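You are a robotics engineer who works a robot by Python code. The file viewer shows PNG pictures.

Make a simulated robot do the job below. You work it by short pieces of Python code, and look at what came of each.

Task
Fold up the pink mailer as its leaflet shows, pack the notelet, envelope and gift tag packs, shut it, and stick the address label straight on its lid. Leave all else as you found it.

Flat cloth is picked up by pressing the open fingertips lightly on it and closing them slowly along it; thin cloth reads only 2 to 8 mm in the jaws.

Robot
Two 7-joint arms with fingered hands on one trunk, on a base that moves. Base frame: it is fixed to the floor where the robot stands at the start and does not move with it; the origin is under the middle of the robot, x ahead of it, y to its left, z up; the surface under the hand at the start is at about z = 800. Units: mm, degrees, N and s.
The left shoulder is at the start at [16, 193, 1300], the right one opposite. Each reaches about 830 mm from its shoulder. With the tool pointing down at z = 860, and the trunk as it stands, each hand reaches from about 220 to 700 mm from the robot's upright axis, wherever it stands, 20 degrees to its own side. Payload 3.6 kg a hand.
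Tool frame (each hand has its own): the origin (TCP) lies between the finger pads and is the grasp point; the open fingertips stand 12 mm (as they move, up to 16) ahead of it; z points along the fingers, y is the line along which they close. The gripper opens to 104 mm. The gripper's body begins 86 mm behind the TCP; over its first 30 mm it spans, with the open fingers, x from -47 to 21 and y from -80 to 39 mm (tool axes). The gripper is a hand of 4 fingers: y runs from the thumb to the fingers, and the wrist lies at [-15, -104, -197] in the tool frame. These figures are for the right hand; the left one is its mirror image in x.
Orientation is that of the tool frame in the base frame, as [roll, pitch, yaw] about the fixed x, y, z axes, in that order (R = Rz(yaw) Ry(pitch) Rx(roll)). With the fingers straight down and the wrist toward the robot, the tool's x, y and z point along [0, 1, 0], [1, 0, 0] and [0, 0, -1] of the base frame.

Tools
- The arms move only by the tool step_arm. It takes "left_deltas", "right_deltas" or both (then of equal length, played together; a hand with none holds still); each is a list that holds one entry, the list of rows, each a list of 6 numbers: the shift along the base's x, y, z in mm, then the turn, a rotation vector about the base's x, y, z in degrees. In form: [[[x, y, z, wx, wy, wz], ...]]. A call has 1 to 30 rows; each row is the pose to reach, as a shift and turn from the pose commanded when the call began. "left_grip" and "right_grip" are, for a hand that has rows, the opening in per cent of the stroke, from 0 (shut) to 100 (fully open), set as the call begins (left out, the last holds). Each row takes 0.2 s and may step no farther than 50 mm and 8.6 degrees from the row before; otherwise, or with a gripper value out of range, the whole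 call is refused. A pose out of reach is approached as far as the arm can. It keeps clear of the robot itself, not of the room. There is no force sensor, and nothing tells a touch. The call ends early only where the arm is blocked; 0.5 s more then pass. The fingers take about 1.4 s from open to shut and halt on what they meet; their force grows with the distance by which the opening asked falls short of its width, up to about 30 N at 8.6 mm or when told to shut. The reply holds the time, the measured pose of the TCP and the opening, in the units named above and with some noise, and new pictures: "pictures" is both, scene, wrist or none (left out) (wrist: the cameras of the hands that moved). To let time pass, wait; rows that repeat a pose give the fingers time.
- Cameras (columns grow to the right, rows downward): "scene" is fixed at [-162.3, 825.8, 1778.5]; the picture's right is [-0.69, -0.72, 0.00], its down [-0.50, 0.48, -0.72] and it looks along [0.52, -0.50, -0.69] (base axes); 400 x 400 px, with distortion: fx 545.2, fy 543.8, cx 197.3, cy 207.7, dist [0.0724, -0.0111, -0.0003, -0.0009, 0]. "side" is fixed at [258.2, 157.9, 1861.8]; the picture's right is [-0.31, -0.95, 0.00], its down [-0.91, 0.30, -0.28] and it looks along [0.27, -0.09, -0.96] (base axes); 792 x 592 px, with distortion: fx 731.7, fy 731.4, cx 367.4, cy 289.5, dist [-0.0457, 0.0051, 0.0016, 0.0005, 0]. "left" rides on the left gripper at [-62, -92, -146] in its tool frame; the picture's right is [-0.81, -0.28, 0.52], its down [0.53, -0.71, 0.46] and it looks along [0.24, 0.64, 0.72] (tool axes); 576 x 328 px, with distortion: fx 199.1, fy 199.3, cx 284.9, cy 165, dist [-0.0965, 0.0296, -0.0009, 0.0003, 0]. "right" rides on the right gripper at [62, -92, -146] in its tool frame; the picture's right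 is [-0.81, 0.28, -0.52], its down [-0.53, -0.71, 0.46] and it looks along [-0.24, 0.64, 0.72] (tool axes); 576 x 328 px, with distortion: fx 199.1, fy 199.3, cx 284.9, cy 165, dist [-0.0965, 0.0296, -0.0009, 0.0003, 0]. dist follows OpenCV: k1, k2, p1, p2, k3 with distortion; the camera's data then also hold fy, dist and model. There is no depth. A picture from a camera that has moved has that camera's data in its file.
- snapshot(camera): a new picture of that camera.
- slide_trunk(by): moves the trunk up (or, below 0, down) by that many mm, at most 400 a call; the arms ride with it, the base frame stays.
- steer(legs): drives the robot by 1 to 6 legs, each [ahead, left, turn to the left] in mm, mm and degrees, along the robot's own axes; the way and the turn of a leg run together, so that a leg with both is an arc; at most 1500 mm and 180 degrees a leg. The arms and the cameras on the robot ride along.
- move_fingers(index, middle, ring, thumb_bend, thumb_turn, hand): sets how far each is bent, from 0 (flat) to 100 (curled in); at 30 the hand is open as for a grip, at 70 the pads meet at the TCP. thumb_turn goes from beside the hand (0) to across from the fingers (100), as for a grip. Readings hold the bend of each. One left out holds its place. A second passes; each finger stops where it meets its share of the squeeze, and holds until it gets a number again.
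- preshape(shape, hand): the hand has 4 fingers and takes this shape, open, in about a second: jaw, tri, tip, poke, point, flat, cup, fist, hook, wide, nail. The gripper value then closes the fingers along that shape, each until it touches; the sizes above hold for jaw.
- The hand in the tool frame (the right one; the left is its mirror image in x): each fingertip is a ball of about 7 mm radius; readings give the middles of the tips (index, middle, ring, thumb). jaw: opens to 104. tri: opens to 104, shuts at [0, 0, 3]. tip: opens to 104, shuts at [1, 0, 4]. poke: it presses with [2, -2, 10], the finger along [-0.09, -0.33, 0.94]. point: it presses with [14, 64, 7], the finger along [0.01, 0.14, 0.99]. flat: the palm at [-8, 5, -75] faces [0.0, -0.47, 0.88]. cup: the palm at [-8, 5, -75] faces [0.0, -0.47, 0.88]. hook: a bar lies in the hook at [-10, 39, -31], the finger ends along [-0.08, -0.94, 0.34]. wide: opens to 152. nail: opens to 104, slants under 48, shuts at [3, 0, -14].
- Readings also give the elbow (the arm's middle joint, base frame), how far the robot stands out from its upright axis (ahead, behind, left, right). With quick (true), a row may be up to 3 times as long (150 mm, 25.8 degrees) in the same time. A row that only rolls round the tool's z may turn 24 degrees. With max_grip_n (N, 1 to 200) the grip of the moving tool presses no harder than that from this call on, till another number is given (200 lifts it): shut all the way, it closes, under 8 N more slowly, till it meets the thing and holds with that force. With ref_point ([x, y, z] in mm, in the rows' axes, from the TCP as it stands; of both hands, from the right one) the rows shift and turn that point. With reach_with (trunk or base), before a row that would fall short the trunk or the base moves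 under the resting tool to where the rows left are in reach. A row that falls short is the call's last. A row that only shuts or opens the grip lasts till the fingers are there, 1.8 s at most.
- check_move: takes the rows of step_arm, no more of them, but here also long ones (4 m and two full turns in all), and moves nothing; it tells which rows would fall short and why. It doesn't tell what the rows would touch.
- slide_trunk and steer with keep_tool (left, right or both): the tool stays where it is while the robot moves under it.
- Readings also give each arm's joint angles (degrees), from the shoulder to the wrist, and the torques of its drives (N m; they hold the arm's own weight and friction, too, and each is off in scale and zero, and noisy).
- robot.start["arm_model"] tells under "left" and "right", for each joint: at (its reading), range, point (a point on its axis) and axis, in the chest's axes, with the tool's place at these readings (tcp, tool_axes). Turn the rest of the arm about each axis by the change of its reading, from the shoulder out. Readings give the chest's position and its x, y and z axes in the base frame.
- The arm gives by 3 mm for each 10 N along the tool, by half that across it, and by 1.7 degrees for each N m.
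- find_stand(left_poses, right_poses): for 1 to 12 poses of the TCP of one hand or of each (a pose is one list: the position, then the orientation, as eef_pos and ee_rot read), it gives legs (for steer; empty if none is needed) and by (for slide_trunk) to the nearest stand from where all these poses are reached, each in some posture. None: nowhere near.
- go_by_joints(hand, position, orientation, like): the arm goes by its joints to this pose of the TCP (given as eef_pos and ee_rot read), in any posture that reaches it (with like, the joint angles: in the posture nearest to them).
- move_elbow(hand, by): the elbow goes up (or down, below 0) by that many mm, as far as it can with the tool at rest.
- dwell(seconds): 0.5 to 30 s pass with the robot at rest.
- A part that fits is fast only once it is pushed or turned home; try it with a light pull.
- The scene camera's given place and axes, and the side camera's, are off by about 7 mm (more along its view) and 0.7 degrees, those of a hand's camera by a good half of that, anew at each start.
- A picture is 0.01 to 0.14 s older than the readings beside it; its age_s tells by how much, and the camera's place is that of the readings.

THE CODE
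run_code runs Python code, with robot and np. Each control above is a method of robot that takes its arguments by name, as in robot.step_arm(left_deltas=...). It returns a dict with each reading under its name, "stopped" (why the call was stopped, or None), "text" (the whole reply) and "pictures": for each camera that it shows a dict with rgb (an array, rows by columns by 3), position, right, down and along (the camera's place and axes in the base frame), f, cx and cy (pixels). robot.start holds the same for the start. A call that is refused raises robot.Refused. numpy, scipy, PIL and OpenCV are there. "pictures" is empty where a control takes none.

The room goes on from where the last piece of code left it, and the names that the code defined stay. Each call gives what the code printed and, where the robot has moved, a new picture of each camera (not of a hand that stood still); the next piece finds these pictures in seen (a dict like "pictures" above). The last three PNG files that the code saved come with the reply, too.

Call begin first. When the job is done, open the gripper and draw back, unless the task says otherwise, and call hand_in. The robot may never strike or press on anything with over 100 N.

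Request:
begin()

```text
The code runs in /workdir/runs/start0.
time_s: 0.0
left_eef_pos: [423.0, 185.0, 1009.5]
left_ee_rot: [-180.0, -0.1, 90.0]
left_width: 103.7
left_shape: jaw
left_bend: [30.0, 30.0, 30.0, 30.0, 97.0]
left_fingertips: [[-6.1, 58.2, 3.5], [11.4, 59.2, 4.0], [28.3, 59.9, 0.2], [0.0, -59.2, 2.4]]
left_joint angles: [31.5, 38.9, -25.2, 128.0, 25.5, -93.5, 40.5]
left_joint torques: [9.61, 4.89, 3.42, 3.23, -0.55, 0.77, -0.09]
left_elbow: [132.0, 376.6, 1077.5]
right_eef_pos: [533.5, -229.8, 1067.1]
right_ee_rot: [-180.0, 0.0, 89.9]
right_width: 103.5
right_shape: jaw
right_bend: [30.0, 30.0, 30.0, 30.0, 97.0]
right_fingertips: [[6.4, 57.8, 3.0], [-10.6, 58.9, 3.7], [-27.1, 58.4, -0.3], [0.1, -58.8, 1.2]]
right_joint angles: [47.0, 21.8, -9.7, 103.2, 21.6, -98.2, 13.9]
right_joint torques: [13.99, 2.76, 2.44, 4.5, -0.32, 0.73, 0.14]
right_elbow: [213.3, -306.2, 1078.8]
trunk travel left (down, up): [-522.0, 14.0]
robot x, y, heading: [-0.4, 2.1, 0.2]
stands out: [610.0, 260.0, 454.0, 370.0]
chest position: [-3.5, 0.4, 1304.8]
chest axes: [[0.9834, 0.0, -0.1815], [0.0, 1.0, 0.0], [0.1815, 0.0, 0.9834]]
at 0 s; pictures: scene, right, left, side
```

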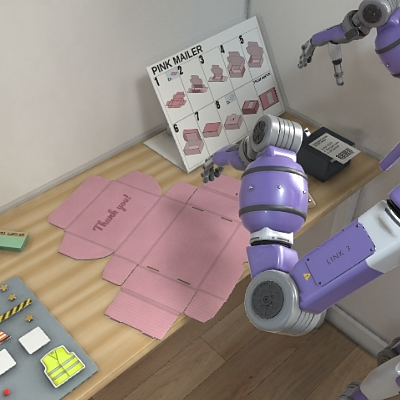

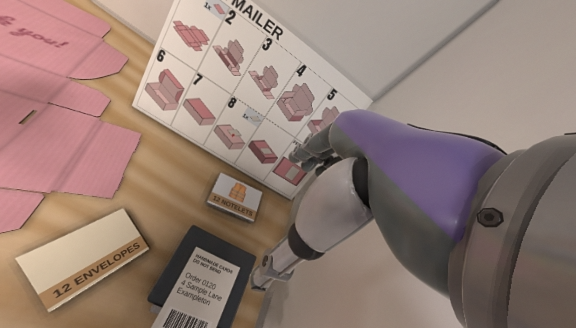

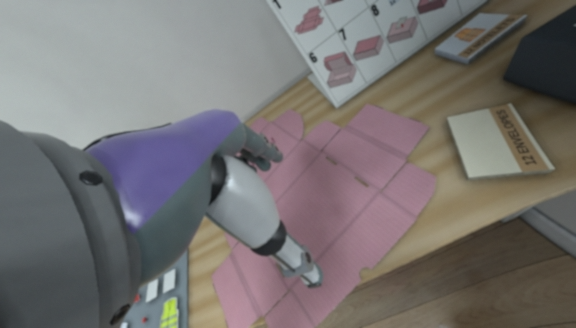

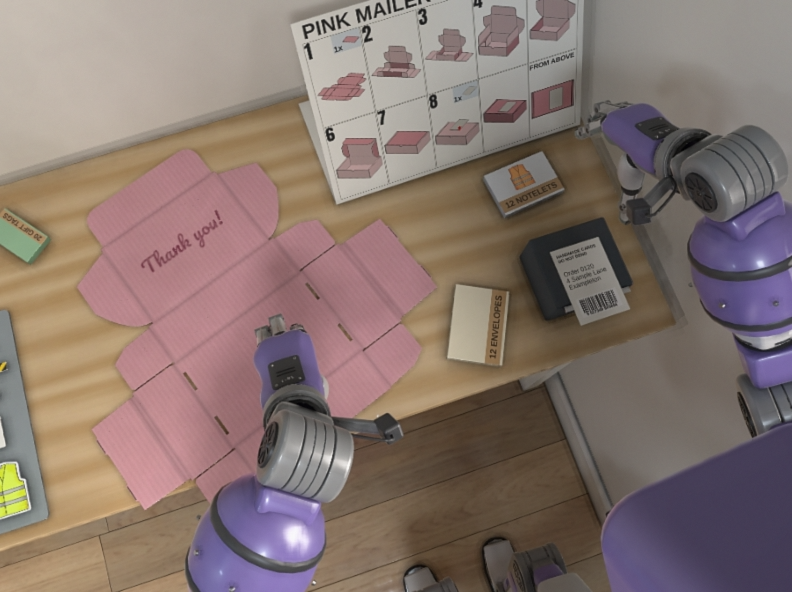

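```python
import numpy as np, cv2, time, os
from PIL import Image
print(robot.start.keys())
P=robot.start['pictures']
for k,v in P.items():
    print(k,{a:(b if a!='rgb' else b.shape) for a,b in v.items()})
print(robot.start['arm_model'])
def save(rgb,name,scale=1,crop=None):
    im=Image.fromarray(np.asarray(rgb).astype(np.uint8))
    if crop: im=im.crop(crop)
    if scale!=1: im=im.resize((int(im.width*scale),int(im.height*scale)),Image.LANCZOS)
    im.save(name)
save(P['side']['rgb'],'a.png',4,(285,0,600,215))
save(P['side']['rgb'],'b.png',2.8,(60,130,460,530))
save(P['right']['rgb'],'c.png',4.5,(120,0,380,210))
```

```text
dict_keys(['stopped', 'text', 'time_s', 'left_eef_pos', 'left_ee_rot', 'left_width', 'left_shape', 'left_bend', 'left_fingertips', 'left_joint angles', 'left_joint torques', 'left_elbow', 'right_eef_pos', 'right_ee_rot', 'right_width', 'right_shape', 'right_bend', 'right_fingertips', 'right_joint angles', 'right_joint torques', 'right_elbow', 'trunk travel left (down, up)', 'robot x, y, heading', 'stands out', 'chest position', 'chest axes', 'pictures', 'arm_model'])
scene {'position': array([-162.3,  825.8, 1778.5]), 'right': array([-0.6895, -0.7243,  0.    ]), 'down': array([-0.4995,  0.4755, -0.7241]), 'along': array([ 0.5245, -0.4993, -0.6897]), 'f': 545.2, 'cx': 197.3, 'cy': 207.7, 'fy': 543.8, 'dist': array([ 0.0724, -0.0111, -0.0003, -0.0009,  0.    ]), 'model': 'radial', 'age_s': 0.088, 'rgb': (400, 400, 3)}
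right {'position': array([ 441.7, -168. , 1214.3]), 'right': array([ 0.2756, -0.8111,  0.5158]), 'down': array([-0.7137, -0.5321, -0.4555]), 'along': array([ 0.6439, -0.2426, -0.7256]), 'f': 199.1, 'cx': 284.9, 'cy': 165.0, 'fy': 199.3, 'dist': array([-0.0965,  0.0296, -0.0009,  0.0003,  0.    ]), 'model': 'radial', 'age_s': 0.034, 'rgb': (328, 576, 3)}
left {'position': array([ 329.7,  123.8, 1155.6]), 'right': array([-0.275 , -0.8113, -0.5159]), 'down': array([-0.713 ,  0.5321, -0.4567]), 'along': array([ 0.645 ,  0.2423, -0.7248]), 'f': 199.1, 'cx': 284.9, 'cy': 165.0, 'fy': 199.3, 'dist': array([-0.0965,  0.0296, -0.0009,  0.0003,  0.    ]), 'model': 'radial', 'age_s': 0.03, 'rgb': (328, 576, 3)}
side {'position': array([ 258.2,  157.9, 1861.8]), 'right': array([-0.3146, -0.9492,  0.    ]), 'down': array([-0.9103,  0.3017, -0.2836]), 'along': array([ 0.2692, -0.0892, -0.9589]), 'f': 731.7, 'cx': 367.4, 'cy': 289.5, 'fy': 731.4, 'dist': array([-0.0457,  0.0051,  0.0016,  0.0005,  0.    ]), 'model': 'radial', 'age_s': 0.044, 'rgb': (592, 792, 3)}
{'left': {'at': [31.54, 38.95, -25.22, 127.95, 25.52, -93.52, 40.49], 'range': [[-66.0, 170.0], [-23.0, 147.0], [-147.0, 147.0], [2.0, 144.0], [-164.0, 164.0], [-115.0, 115.0], [-172.0, 172.0]], 'point': [[20.0, 124.6, 0.0], [20.0, 192.6, 0.0], [58.1, 251.4, -62.0], [173.5, 379.1, -199.7], [242.4, 327.9, -155.1], [334.0, 201.0, -37.5], [374.6, 201.0, -74.7]], 'axis': [[0.0, -1.0, 0.0], [0.8522, 0.0, 0.5232], [-0.4069, -0.6286, 0.6628], [-0.0657, -0.7036, -0.7076], [-0.4682, 0.648, -0.6008], [-0.4389, -0.7606, -0.4783], [-0.7368, -0.0001, 0.6761]], 'slides': [False, False, False, False, False, False, False], 'tcp': [472.6, 186.0, -212.5], 'tool_axes': [[-0.0001, 1.0, 0.0], [0.9834, 0.0001, 0.1815], [0.1815, 0.0, -0.9834]]}, 'right':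 {'at': [46.97, 21.83, -9.73, 103.22, 21.64, -98.23, 13.91], 'range': [[-66.0, 170.0], [-23.0, 147.0], [-147.0, 147.0], [2.0, 144.0], [-164.0, 164.0], [-115.0, 115.0], [-172.0, 172.0]], 'point': [[20.0, -124.6, 0.0], [20.0, -192.6, 0.0], [83.5, -227.4, -59.3], [252.7, -304.0, -177.9], [326.9, -291.6, -117.2], [433.5, -245.1, 40.3], [474.0, -245.1, 3.2]], 'axis': [[0.0, -1.0, 0.0], [-0.6824, 0.0, -0.731], [0.6786, -0.3718, -0.6334], [-0.1526, -0.9149, 0.3736], [0.5443, 0.2378, 0.8045], [0.1624, -0.9707, 0.177], [0.7366, -0.0001, -0.6763]], 'slides': [False, False, False, False, False, False, False], 'tcp': [572.0, -230.1, -134.7], 'tool_axes': [[0.0002, 1.0, 0.0], [0.9834, -0.0002, 0.1813], [0.1813, 0.0, -0.9834]]}}
at 0 s; pictures: a.png, b.png, c.png
```

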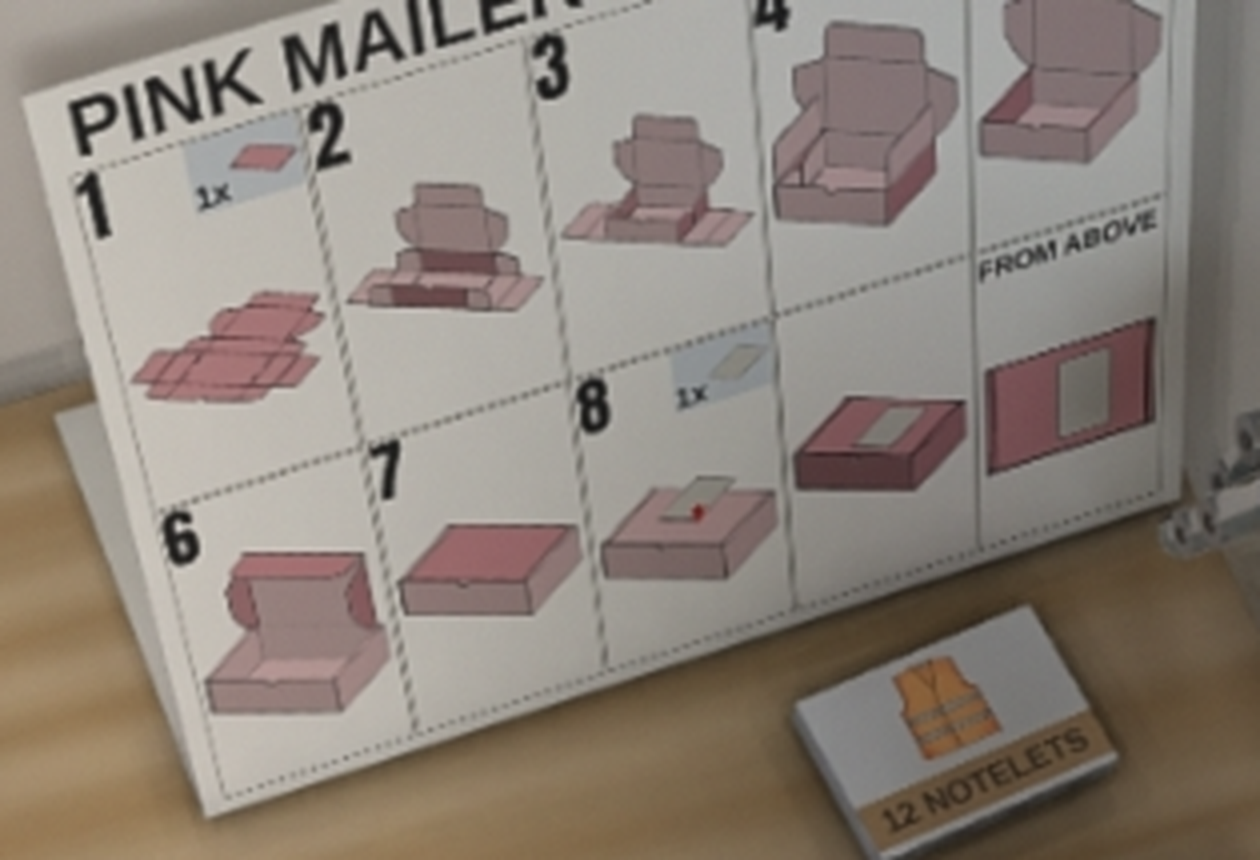

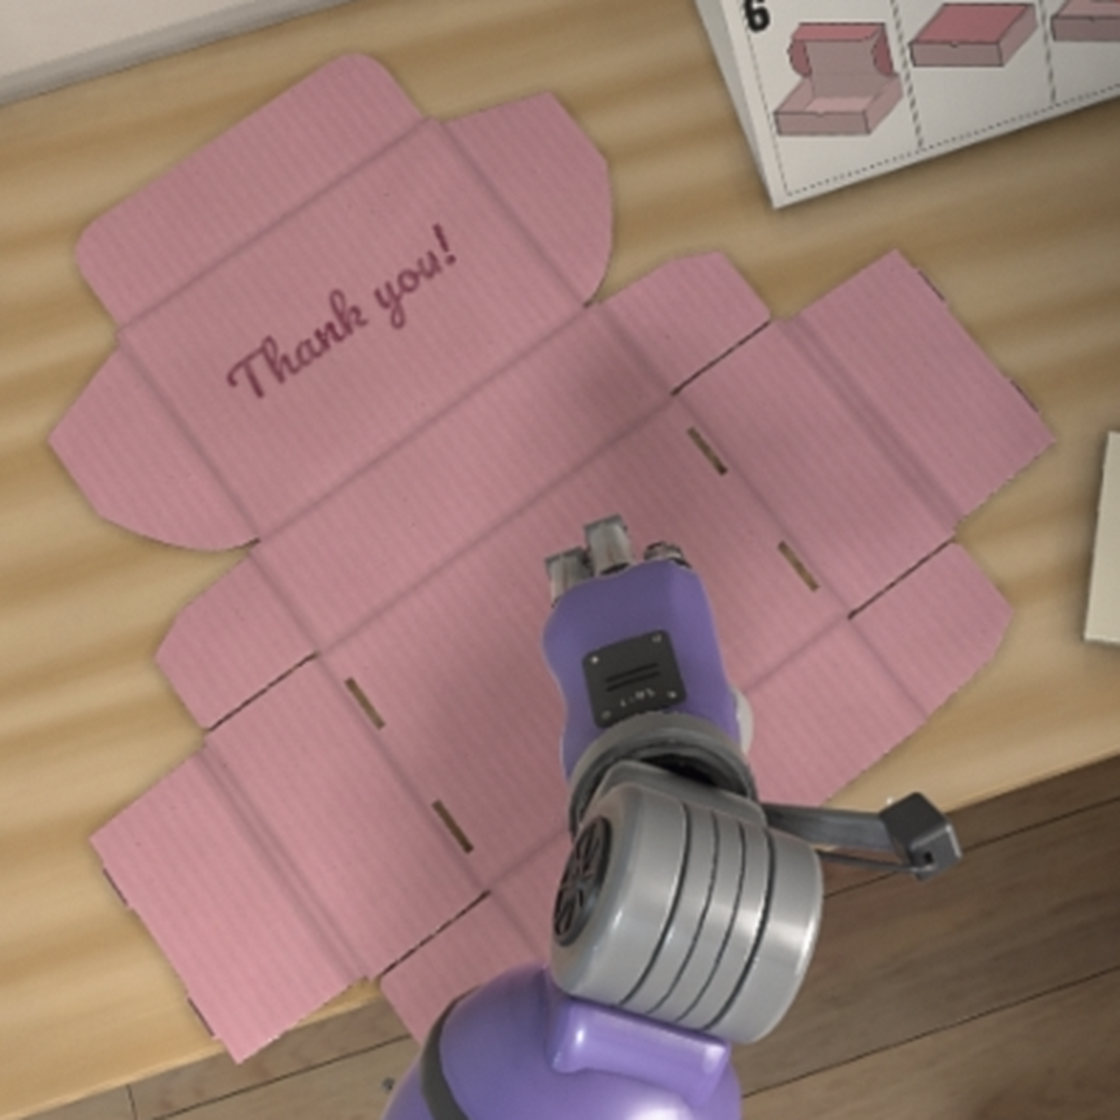

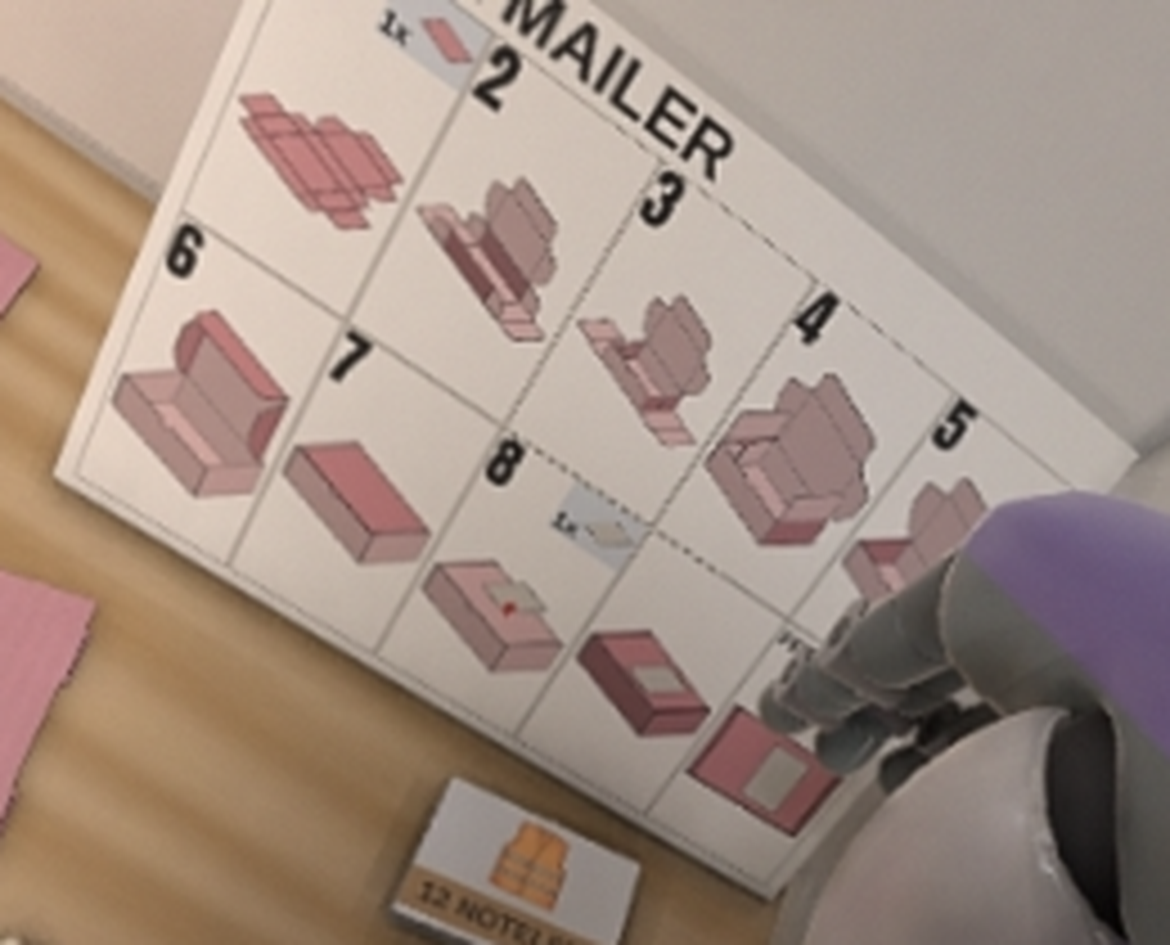

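```python
from scipy.spatial.transform import Rotation as Rot, Slerp
from PIL import ImageDraw
def camRK(c):
    R=np.array([c['right'],c['down'],c['along']],float)
    K=np.array([[c['f'],0,c['cx']],[0,c['fy'],c['cy']],[0,0,1]])
    return R,K,np.array(c['dist'],float),np.array(c['position'],float)
def proj(c,pts):
    R,K,d,p=camRK(c)
    pts=np.asarray(pts,float); sh=pts.shape[:-1]
    q=(pts.reshape(-1,3)-p)@R.T
    z=np.where(q[:,2]>1,q[:,2],np.nan)
    x=q[:,0]/z;y=q[:,1]/z
    r2=x*x+y*y
    f=1+d[0]*r2+d[1]*r2**2+d[4]*r2**3
    xd=x*f+2*d[2]*x*y+d[3]*(r2+2*x*x); yd=y*f+d[2]*(r2+2*y*y)+2*d[3]*x*y
    return np.stack([K[0,0]*xd+K[0,2],K[1,1]*yd+K[1,2]],-1).reshape(sh+(2,))
def ray(c,uv):
    R,K,d,p=camRK(c)
    n=cv2.undistortPointsIter(np.array(uv,float).reshape(-1,1,2),K,d,None,None,(cv2.TERM_CRITERIA_COUNT|cv2.TERM_CRITERIA_EPS,100,1e-9)).reshape(-1,2)
    v=np.c_[n,np.ones(len(n))]@R
    return p,v/np.linalg.norm(v,axis=1,keepdims=True)
def onz(c,uv,z):
    p,v=ray(c,uv); t=(z-p[2])/v[:,2]
    return p+v*t[:,None]
def tri(obs):
    A=np.zeros((3,3));b=np.zeros(3);L=[]
    for c,uv in obs:
        p,v=ray(c,uv);v=v[0];M=np.eye(3)-np.outer(v,v);A+=M;b+=M@p;L.append((M,p))
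    X=np.linalg.solve(A,b)
    return X,[float(np.linalg.norm(M@(X-p))) for M,p in L]
def topdown(c,z,xr,yr,s=1.5,name=None,grid=50):
    xs=np.arange(xr[1],xr[0],-1/s);ys=np.arange(yr[1],yr[0],-1/s)
    X,Y=np.meshgrid(xs,ys,indexing='ij')
    uv=proj(c,np.stack([X,Y,np.full_like(X,z)],-1)).astype(np.float32)
    uv=np.nan_to_num(uv,nan=-10)
    im=cv2.remap(np.ascontiguousarray(c['rgb']),uv[...,0],uv[...,1],cv2.INTER_CUBIC)
    if name:
        I=Image.fromarray(im);D=ImageDraw.Draw(I,'RGBA')
        if grid:
            for x in range(int(np.ceil(xr[0]/grid))*grid,int(xr[1])+1,grid):
                r=(xr[1]-x)*s;D.line([(0,r),(I.width,r)],fill=(0,0,255,50));D.text((2,r-11),str(x),fill=(0,0,255,255))
            for y in range(int(np.ceil(yr[0]/grid))*grid,int(yr[1])+1,grid):
                r=(yr[1]-y)*s;D.line([(r,0),(r,I.height)],fill=(0,0,255,50));D.text((r+2,2),str(y),fill=(0,0,255,255))
        I.save(name)
    return im
topdown(P['side'],800,(200,850),(-420,700),1.3,'a.png')
topdown(P['scene'],800,(200,850),(-420,900),1.1,'b.png')
```

```text
at 0 s; pictures: a.png, b.png
```

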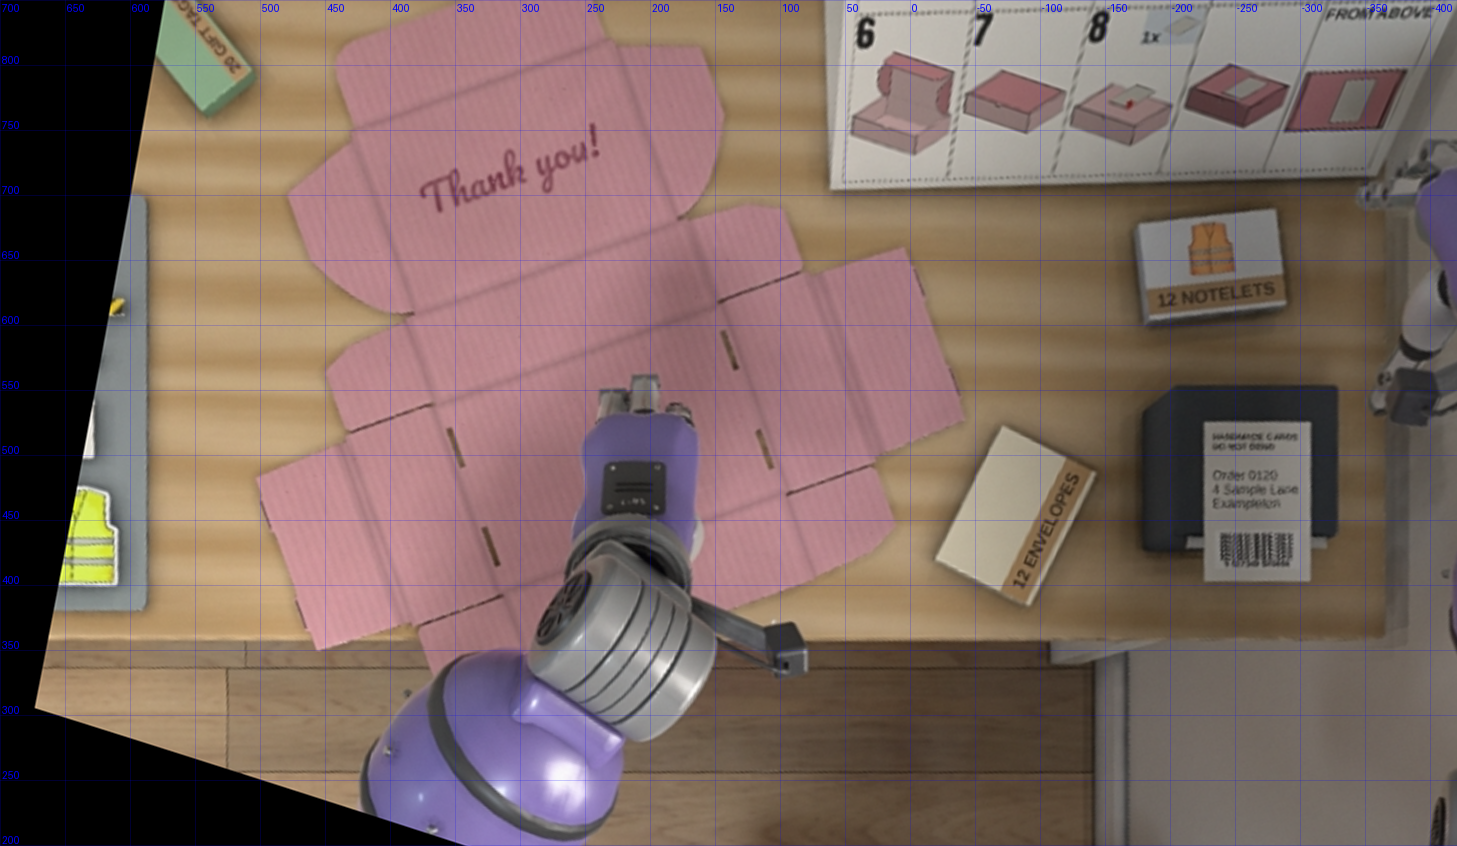

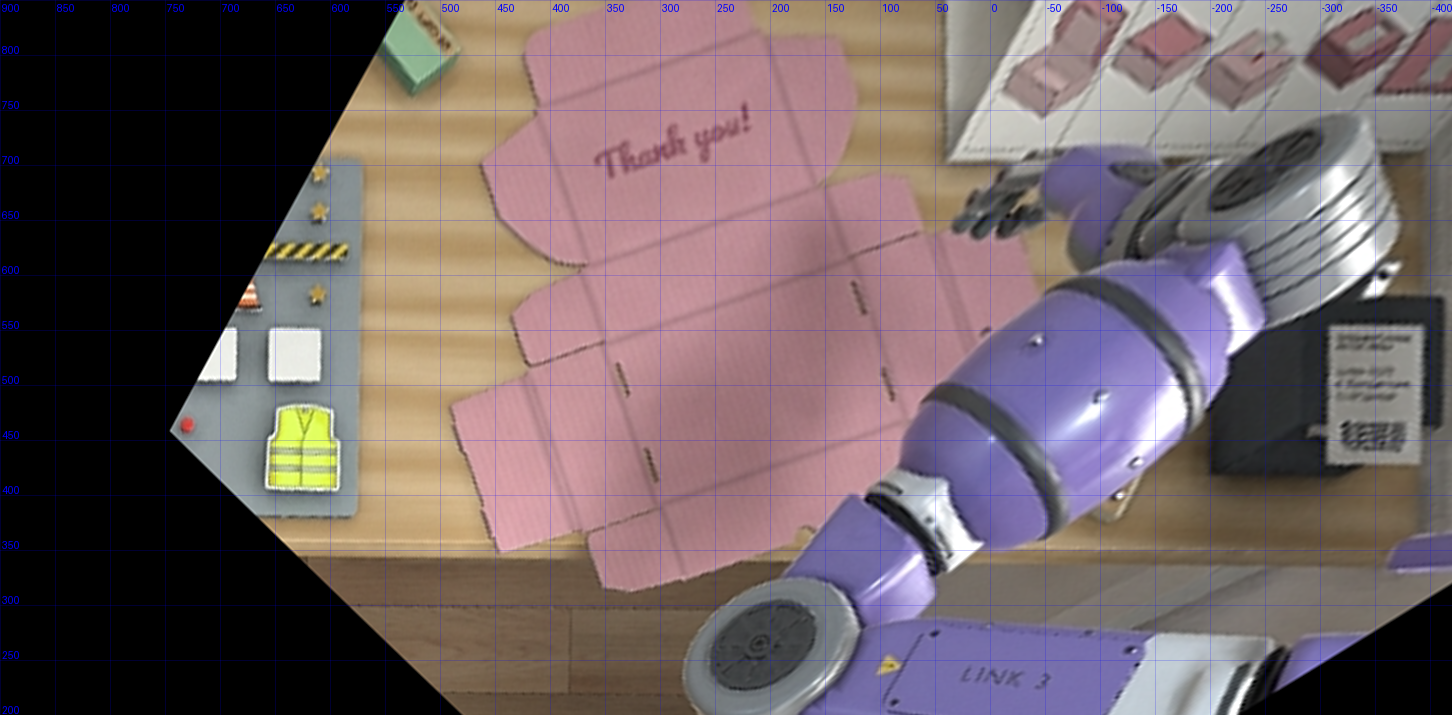

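```python
print(onz(P['side'],[(548,388),(605,510)],0))
print(onz(P['side'],[(10,200),(290,100),(20,186),(290,90)],800))
S=dict(robot.start)
CMD={}
def Rof(rpy): return Rot.from_euler('xyz',rpy,degrees=True).as_matrix()
def rpyof(R): return Rot.from_matrix(R).as_euler('xyz',degrees=True)
def meas(h): return np.array(S[h+'_eef_pos'],float),Rof(S[h+'_ee_rot'])
def sync(h=None):
    for k in ([h] if h else ['left','right']): CMD[k]=meas(k)
sync()
def upd(r):
    for k,v in r.items():
        if k not in('pictures',): S[k]=v
    return r
def Rx(a): return Rot.from_euler('x',a,degrees=True).as_matrix()
def Ry(a): return Rot.from_euler('y',a,degrees=True).as_matrix()
def Rz(a): return Rot.from_euler('z',a,degrees=True).as_matrix()
def Rax(ax,a):
    ax=np.array(ax,float);return Rot.from_rotvec(ax/np.linalg.norm(ax)*np.radians(a)).as_matrix()
DOWN=np.array([[0,1,0],[1,0,0],[0,0,-1.]]).T
def ang(Ra,Rb): return np.degrees(Rot.from_matrix(Rb@Ra.T).magnitude())
def interp(a,b,t):
    rv=Rot.from_matrix(b[1]@a[1].T).as_rotvec()
    return (np.array(a[0])*(1-t)+np.array(b[0])*t, Rot.from_rotvec(rv*t).as_matrix()@a[1])
def rows_of(h,poses):
    p0,R0=CMD[h]
    return [[*map(float,p-p0),*map(float,np.degrees(Rot.from_matrix(R@R0.T).as_rotvec()))] for p,R in poses]
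def dense(way,step,astep):
    # way: dict hand->list of poses (equal length)
    hs=list(way);out={h:[] for h in hs};prev={h:CMD[h] for h in hs}
    for i in range(len(way[hs[0]])):
        n=1
        for h in hs:
            p,R=way[h][i]
            n=max(n,int(np.ceil(np.linalg.norm(np.array(p)-prev[h][0])/step-1e-6)),int(np.ceil(ang(prev[h][1],R)/astep-1e-6)))
        for h in hs:
            tgt=(np.array(way[h][i][0],float),way[h][i][1])
            out[h]+=[interp(prev[h],tgt,(k+1)/n) for k in range(n)];prev[h]=tgt
    return out
def go(left=None,right=None,step=30,astep=7,lg=None,rg=None,pics=None,hold=0,quiet=False,**kw):
    way={}
    for h,w in(('left',left),('right',right)):
        if w is None: continue
        if isinstance(w,tuple): w=[w]
        way[h]=list(w)
    m=max(len(w) for w in way.values())
    for h in way: way[h]+= [way[h][-1]]*(m-len(way[h]))
    D=dense(way,step,astep)
    for h in D: D[h]+=[D[h][-1]]*hold
    n=len(D[list(D)[0]]);r=None
    for i in range(0,n,30):
        a=dict(kw)
        for h in D: a[h+'_deltas']=[rows_of(h,D[h][i:i+30])]
        if lg is not None and i==0: a['left_grip']=lg
        if rg is not None and i==0: a['right_grip']=rg
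        if pics and i+30>=n: a['pictures']=pics
        r=upd(robot.step_arm(**a))
        for h in D: CMD[h]=D[h][i:i+30][-1]
        if r['stopped']:
            print('STOPPED:',r['stopped'])
            for h in D:
                print(h,'aim',CMD[h][0].round(1),'is',S[h+'_eef_pos']);sync(h)
            return r
    if not quiet:
        for h in D:
            p,R=meas(h);print(h,'at',p,'err',(p-CMD[h][0]).round(1),'aerr %.1f'%ang(R,CMD[h][1]),'w',S[h+'_width'])
    return r
def snap(cam):
    r=robot.snapshot(camera=cam);return r['pictures'][cam]
def chk(left=None,right=None):
    a={}
    for h,w in(('left',left),('right',right)):
        if w is None: continue
        if isinstance(w,tuple): w=[w]
        a[h+'_deltas']=[rows_of(h,[(np.array(p,float),R) for p,R in w])]
    r=robot.check_move(**a);return r['text'] if isinstance(r,dict) else r
print(chk(left=([330,480,1080],DOWN)))
r=go(left=([330,500,1080],Rz(-15)@DOWN))
print(r['text'])
```

```text
[[ 386.09308221 -371.27086926    0.        ]
 [  62.30014375 -391.10479832    0.        ]]
[[876.70113353 552.08333278 800.        ]
 [905.65787555  77.68739191 800.        ]
 [895.64101106 532.32904394 800.        ]
 [923.75403999  72.34466335 800.        ]]
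every row is in reach
left fingertips at the last pose, as now bent (base frame): [[387.0, 475.0, 1077.0], [388.0, 492.0, 1076.0], [389.0, 509.0, 1080.0], [270.0, 481.0, 1078.0]]
left at [ 328.5  502.6 1079.5] err [-1.5  2.6 -0.5] aerr 0.2 w 103.9
time_s: 2.9
left_eef_pos: [328.5, 502.6, 1079.5]
left_ee_rot: [-179.9, 0.2, 75.0]
left_width: 103.9
left_shape: jaw
left_bend: [30.0, 30.0, 30.0, 30.0, 97.0]
left_fingertips: [[-6.1, 58.2, 3.5], [11.4, 59.2, 4.0], [28.3, 59.9, 0.2], [0.0, -59.2, 2.4]]
left_joint angles: [-13.1, 59.0, 48.8, 104.4, 80.6, -82.0, -22.8]
left_joint torques: [4.29, 13.1, 4.42, 2.18, 0.25, 0.9, -0.05]
left_elbow: [-24.3, 470.5, 1162.9]
right_eef_pos: [533.5, -229.8, 1067.1]
right_ee_rot: [-180.0, 0.0, 89.9]
right_width: 103.5
right_shape: jaw
right_bend: [30.0, 30.0, 30.0, 30.0, 97.0]
right_fingertips: [[6.4, 57.8, 3.0], [-10.6, 58.9, 3.7], [-27.1, 58.4, -0.3], [0.1, -58.8, 1.2]]
right_joint angles: [47.0, 21.8, -9.7, 103.2, 21.6, -98.2, 13.9]
right_joint torques: [13.92, 2.77, 2.42, 4.64, -0.38, 0.69, 0.12]
right_elbow: [213.3, -306.2, 1078.8]
left joints allow a turn about the tool's z of: [60.0, -110.0]
trunk travel left (down, up): [-522.0, 14.0]
robot x, y, heading: [-0.4, 2.1, 0.2]
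stands out: [610.0, 260.0, 607.0, 370.0]
chest position: [-3.5, 0.4, 1304.8]
chest axes: [[0.9834, 0.0, -0.1816], [0.0, 1.0, 0.0], [0.1816, 0.0, 0.9834]]
at 3 s; pictures: scene, left, side
```

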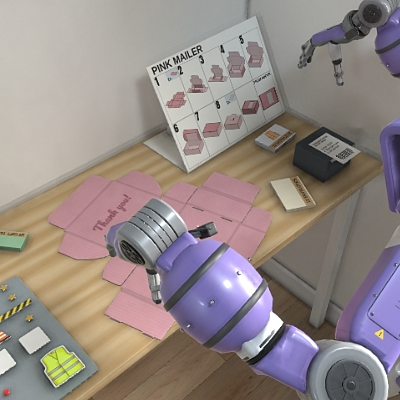

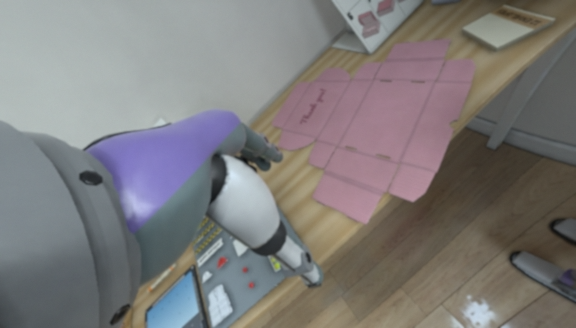

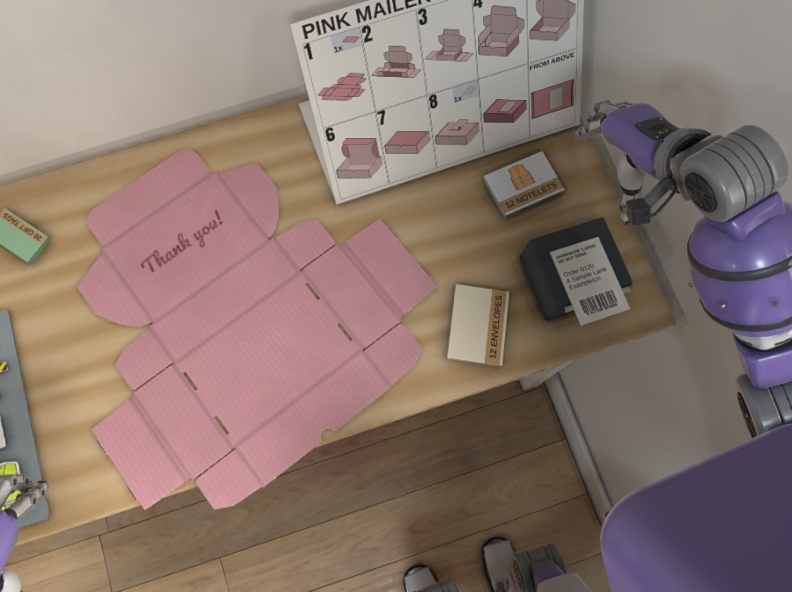

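```python
FLAT=dict(seen)
print(tri([(P['side'],(337,204)),(P['scene'],(187,173)),(P['right'],(132.5,105))]))
print(tri([(P['side'],(291,24)),(P['scene'],(146.5,67))]))
print(tri([(P['side'],(581,125)),(P['right'],(292,199))]))
print(tri([(P['scene'],(256,16)),(P['right'],(373,101))]))
r=go(right=([520,-130,1090],Ry(-12)@DOWN))
print(S['right_elbow'],S['stands out'])
c=snap('right');save(c['rgb'],'a.png',4,(100,20,420,290))
topdown(FLAT['side'],802,(290,900),(-70,530),2,'b.png')
```

```text
(array([691.42924851,  59.95385155, 822.77050368]), [3.9476263387345885, 6.832209544648206, 3.363569919471505])
(array([ 827.53494532,   65.45948225, 1088.4100662 ]), [5.1284263324042545, 5.128426332404307])
(array([ 696.92581351, -342.04342339,  837.28192931]), [0.11168742366840363, 0.1116874236684933])
(array([ 812.54317587, -330.69369024, 1092.79910934]), [4.7136638936650295, 4.71366389366496])
right at [ 520.7 -130.4 1090.9] err [ 0.7 -0.4  0.9] aerr 0.3 w 103.5
[205.2, -260.1, 1061.0] [593.0, 260.0, 606.0, 324.0]
at 4 s; pictures: scene, right, side, a.png, b.png
```

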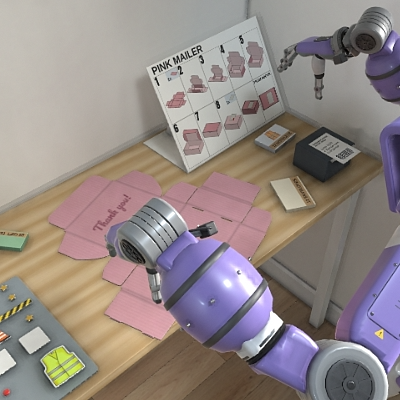

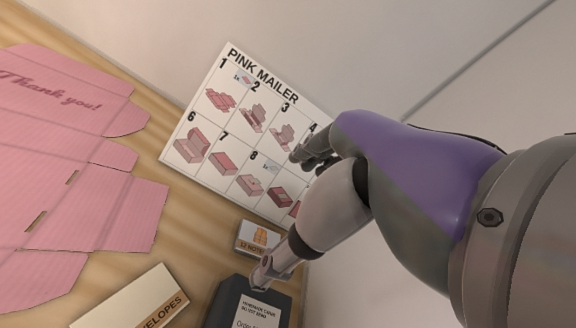

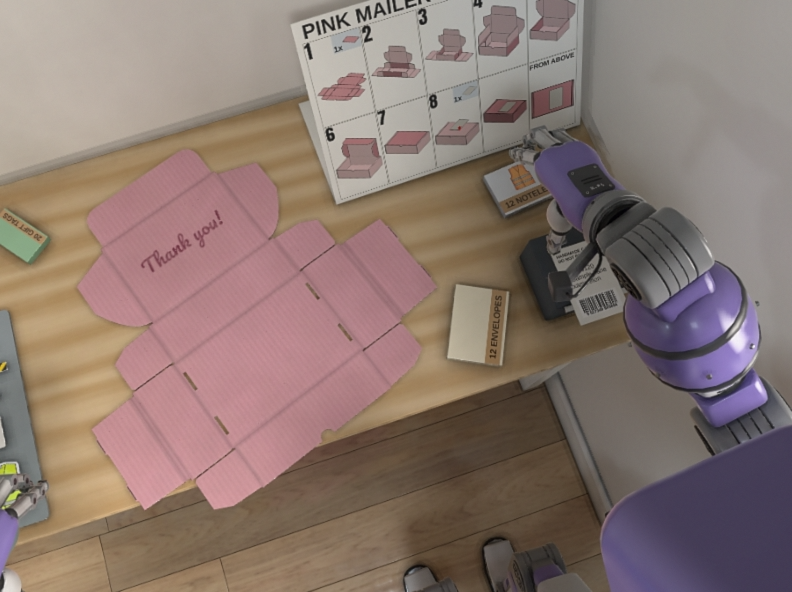

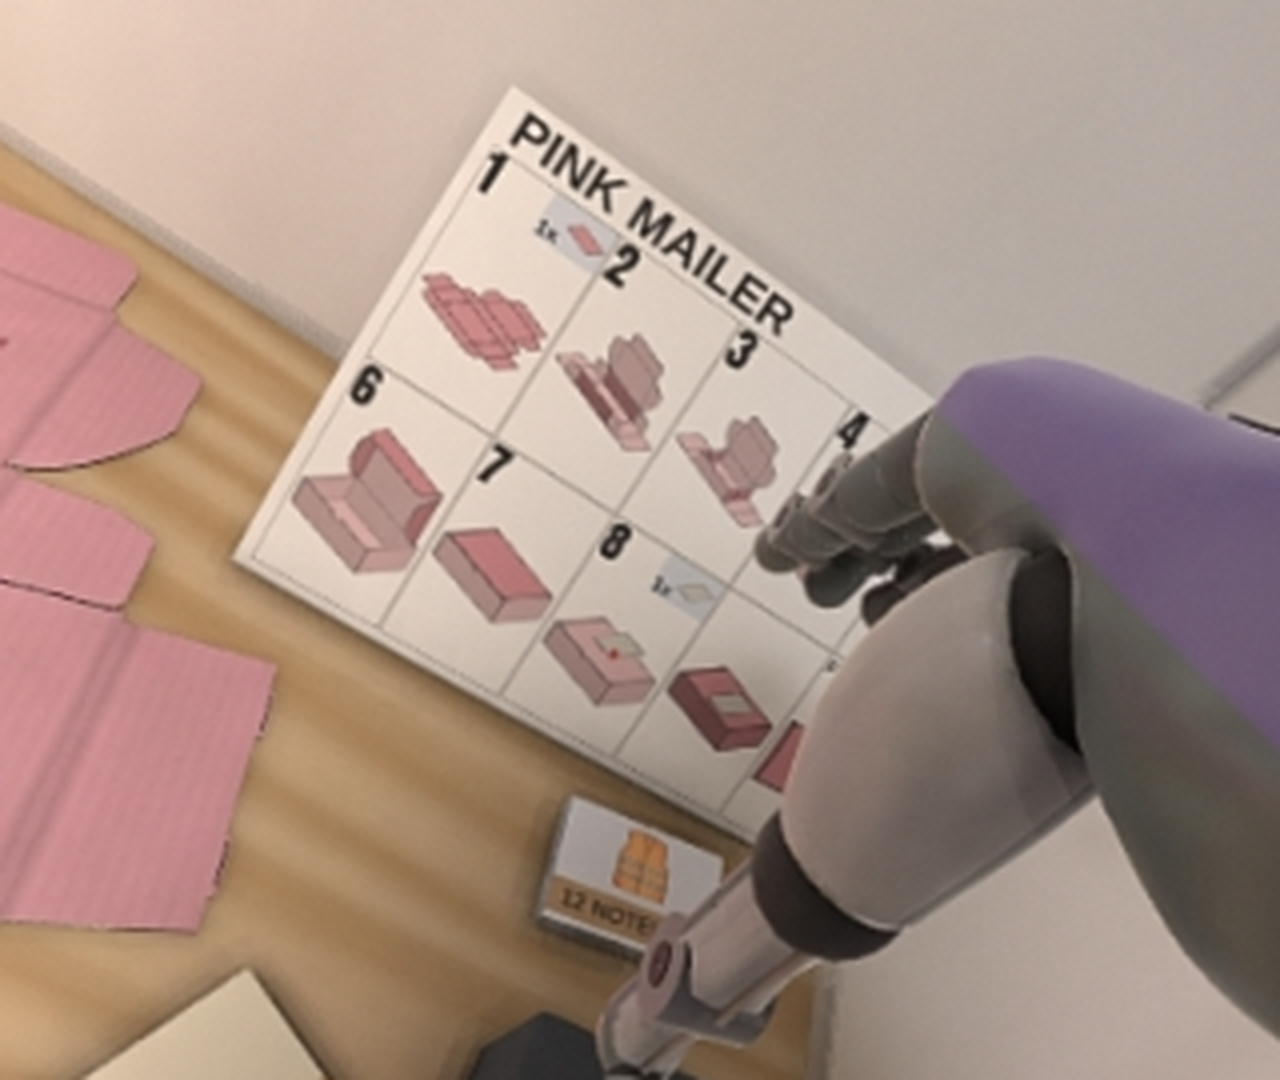

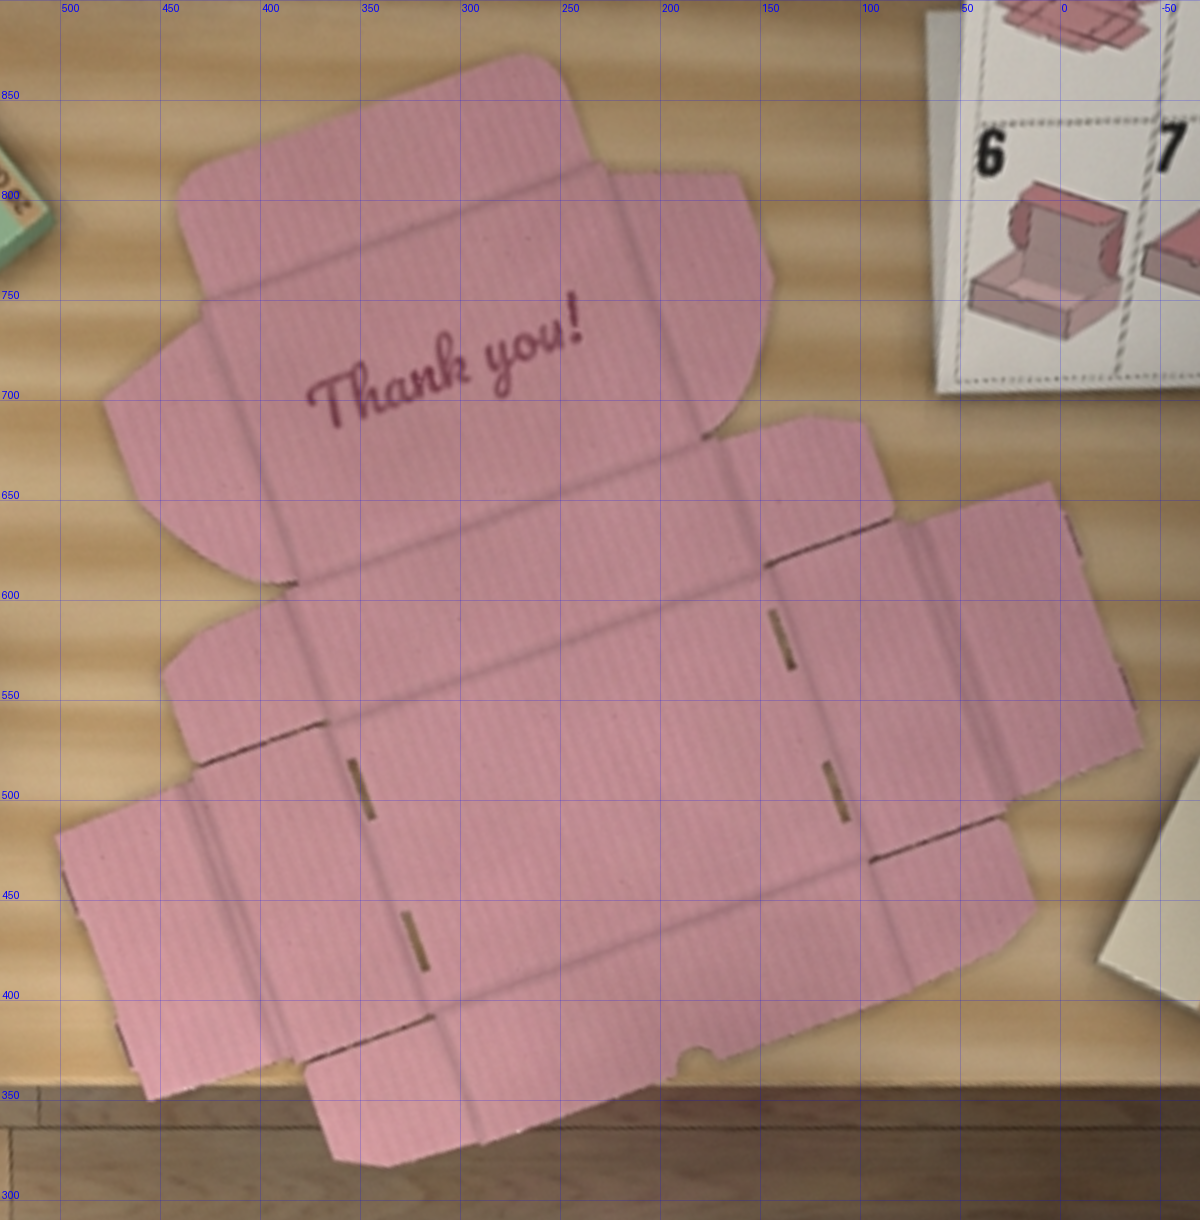

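```python
VIEWS=[P['side'],P['scene'],P['left'],P['right'],FLAT['left'],c]
go(left=([380,330,1080],DOWN),right=([430,-200,1080],DOWN))
r=upd(robot.steer(legs=[[0,220,0]]));sync()
print(r['text'])
```

```text
STOPPED: stopped in row 4 (right hand): the arm was blocked; the commanded pose is now the measured one
left aim [ 380.  330. 1080.] is [351.2, 427.4, 1080.4]
right aim [ 430. -200. 1080.] is [489.4, -153.1, 1100.7]
time_s: 8.9
left_eef_pos: [350.2, 645.6, 1080.3]
left_ee_rot: [-180.0, 0.0, 81.8]
left_width: 103.9
left_shape: jaw
left_bend: [30.0, 30.0, 30.0, 30.0, 97.0]
left_fingertips: [[-6.1, 58.2, 3.5], [11.4, 59.2, 4.0], [28.3, 59.9, 0.2], [0.0, -59.2, 2.4]]
left_joint angles: [-11.6, 60.3, 39.8, 118.9, 71.0, -78.0, 0.5]
left_joint torques: [4.97, 12.01, 4.78, 1.65, -0.12, 0.93, -0.07]
left_elbow: [-16.3, 688.7, 1167.4]
right_eef_pos: [489.8, 64.1, 1100.2]
right_ee_rot: [172.5, -0.8, 90.7]
right_width: 103.7
right_shape: jaw
right_bend: [30.0, 30.0, 30.0, 30.0, 97.0]
right_fingertips: [[6.4, 57.8, 3.0], [-10.6, 58.9, 3.7], [-27.1, 58.4, -0.3], [0.1, -58.8, 1.2]]
right_joint angles: [43.1, 16.4, -15.4, 121.3, 13.3, -104.7, 22.5]
right_joint torques: [11.71, 1.55, 2.33, 4.08, -0.3, 0.89, 0.1]
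right_elbow: [204.1, -54.3, 1061.9]
trunk travel left (down, up): [-522.0, 14.0]
robot x, y, heading: [-0.8, 218.6, 0.1]
stands out: [562.0, 260.0, 545.0, 338.0]
chest position: [-3.7, 215.5, 1304.3]
chest axes: [[0.9836, 0.0035, -0.1801], [-0.0034, 1.0, 0.0007], [0.1801, -0.0001, 0.9836]]
at 9 s; pictures: scene, right, left, side
```

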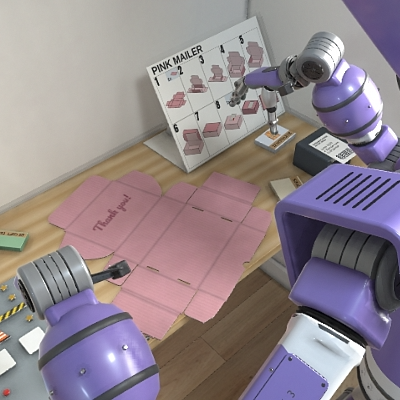

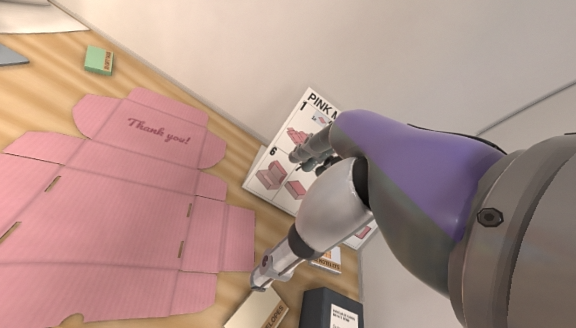

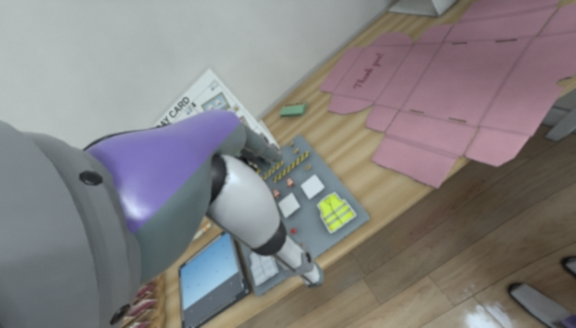

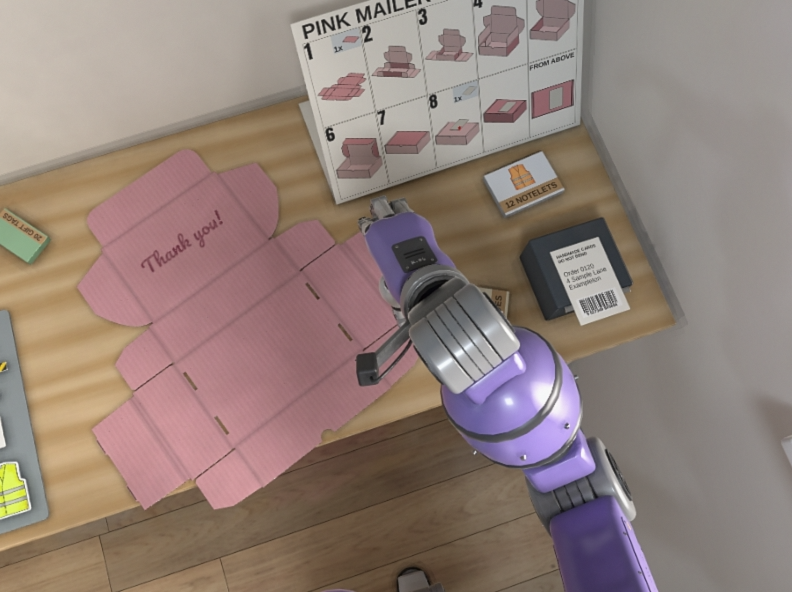

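```python
class Stop(Exception): pass
_go=go
def go(*a,soft=False,**k):
    r=_go(*a,**k)
    if r['stopped'] and not soft: raise Stop(r['stopped'])
    return r
CAL=[]
def grab(h):
    robot.dwell(seconds=0.5)
    r=robot.snapshot(camera=h);upd(r)
    c=r['pictures'][h];c['hand']=h;c['pose']=meas(h);return c
CAL.append(grab('right'));CAL.append(grab('left'))
go(left=([450,520,1000],Rz(-15)@DOWN),right=([500,40,1000],DOWN))
CAL.append(grab('right'));CAL.append(grab('left'))
print(S['left_joint angles'],S['right_joint angles'])
go(left=([560,420,930],Rz(-5)@DOWN),right=([560,90,930],Rz(20)@DOWN))
CAL.append(grab('right'));CAL.append(grab('left'))
print(S['left_joint angles'],S['right_joint angles'])
SIDE1=snap('side');SC1=snap('scene');S1=dict(S)
print(robot.snapshot(camera='side')['text'])
```

```text
left at [447.9 519.4 999.8] err [-2.1 -0.6 -0.2] aerr 0.3 w 103.9
right at [499.6  41.4 999.8] err [-0.4  1.4 -0.2] aerr 0.4 w 103.7
[26.6, 57.0, -15.3, 112.1, 53.5, -68.5, 12.7] [35.3, 18.2, -15.2, 110.0, 13.6, -92.9, 19.8]
left at [558.8 420.7 928.7] err [-1.2  0.7 -1.3] aerr 0.5 w 103.9
right at [559.   90.4 931.5] err [-1.   0.4  1.5] aerr 0.4 w 103.7
[44.5, 29.7, -31.4, 86.7, 28.5, -68.4, 21.2] [42.1, 14.9, -21.2, 85.0, 24.2, -73.0, 0.7]
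taken
at 15 s; pictures: scene, right, left, side
```

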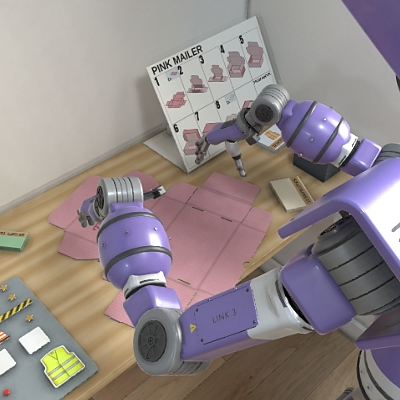

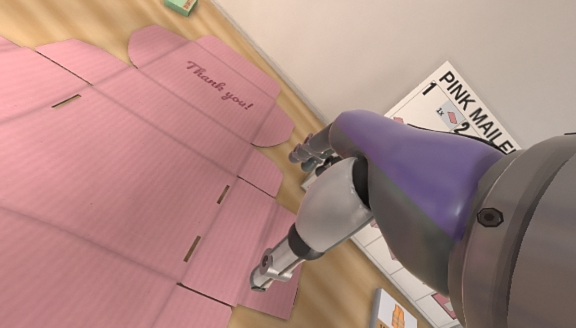

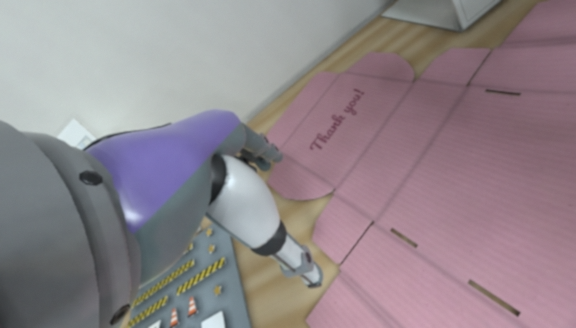

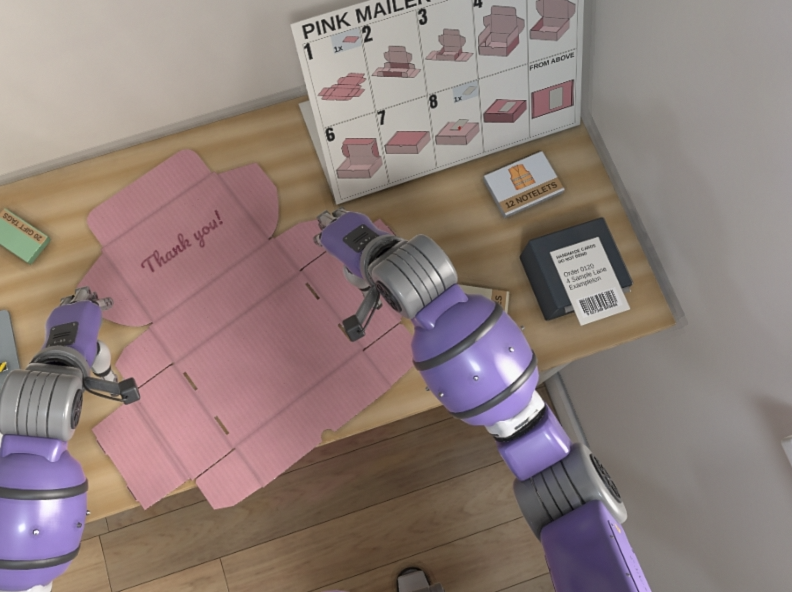

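```python
go(left=([500,440,960],Rz(-35)@DOWN),right=([470,40,960],Rz(40)@DOWN))
CAL.append(grab('right'));CAL.append(grab('left'))
go(left=([470,400,1000],Rz(15)@DOWN),right=([470,80,1000],Rz(-10)@DOWN))
CAL.append(grab('right'));CAL.append(grab('left'))
print(S['left_joint angles'],S['right_joint angles'])
for k,h in ((P['left'],'left'),(P['right'],'right')):
    k['hand']=h;k['pose']=(np.array(robot.start[h+'_eef_pos']),Rof(robot.start[h+'_ee_rot']))
CAL+= [P['left'],P['right']]
ims=[topdown(k,815,(290,900),(-70,530),0.6) for k in CAL]
save(np.vstack([np.hstack(ims[i:i+4]) for i in (0,4,8)]),'a.png')
print(CAL[0].keys())
```

```text
left at [499.2 441.2 961.2] err [-0.8  1.2  1.2] aerr 0.2 w 103.9
right at [468.6  42.8 958.8] err [-1.4  2.8 -1.2] aerr 0.2 w 103.7
left at [ 470.   400.4 1000.4] err [0.  0.4 0.4] aerr 0.3 w 103.9
right at [ 468.6   79.6 1000.4] err [-1.4 -0.4  0.4] aerr 0.3 w 103.7
[39.1, 31.3, -30.9, 116.5, 15.1, -97.7, 50.0] [33.6, 13.7, -21.8, 116.1, 1.9, -101.0, 33.2]
dict_keys(['position', 'right', 'down', 'along', 'f', 'cx', 'cy', 'fy', 'dist', 'model', 'age_s', 'rgb', 'hand', 'pose'])
at 21 s; pictures: scene, right, left, side, a.png
```

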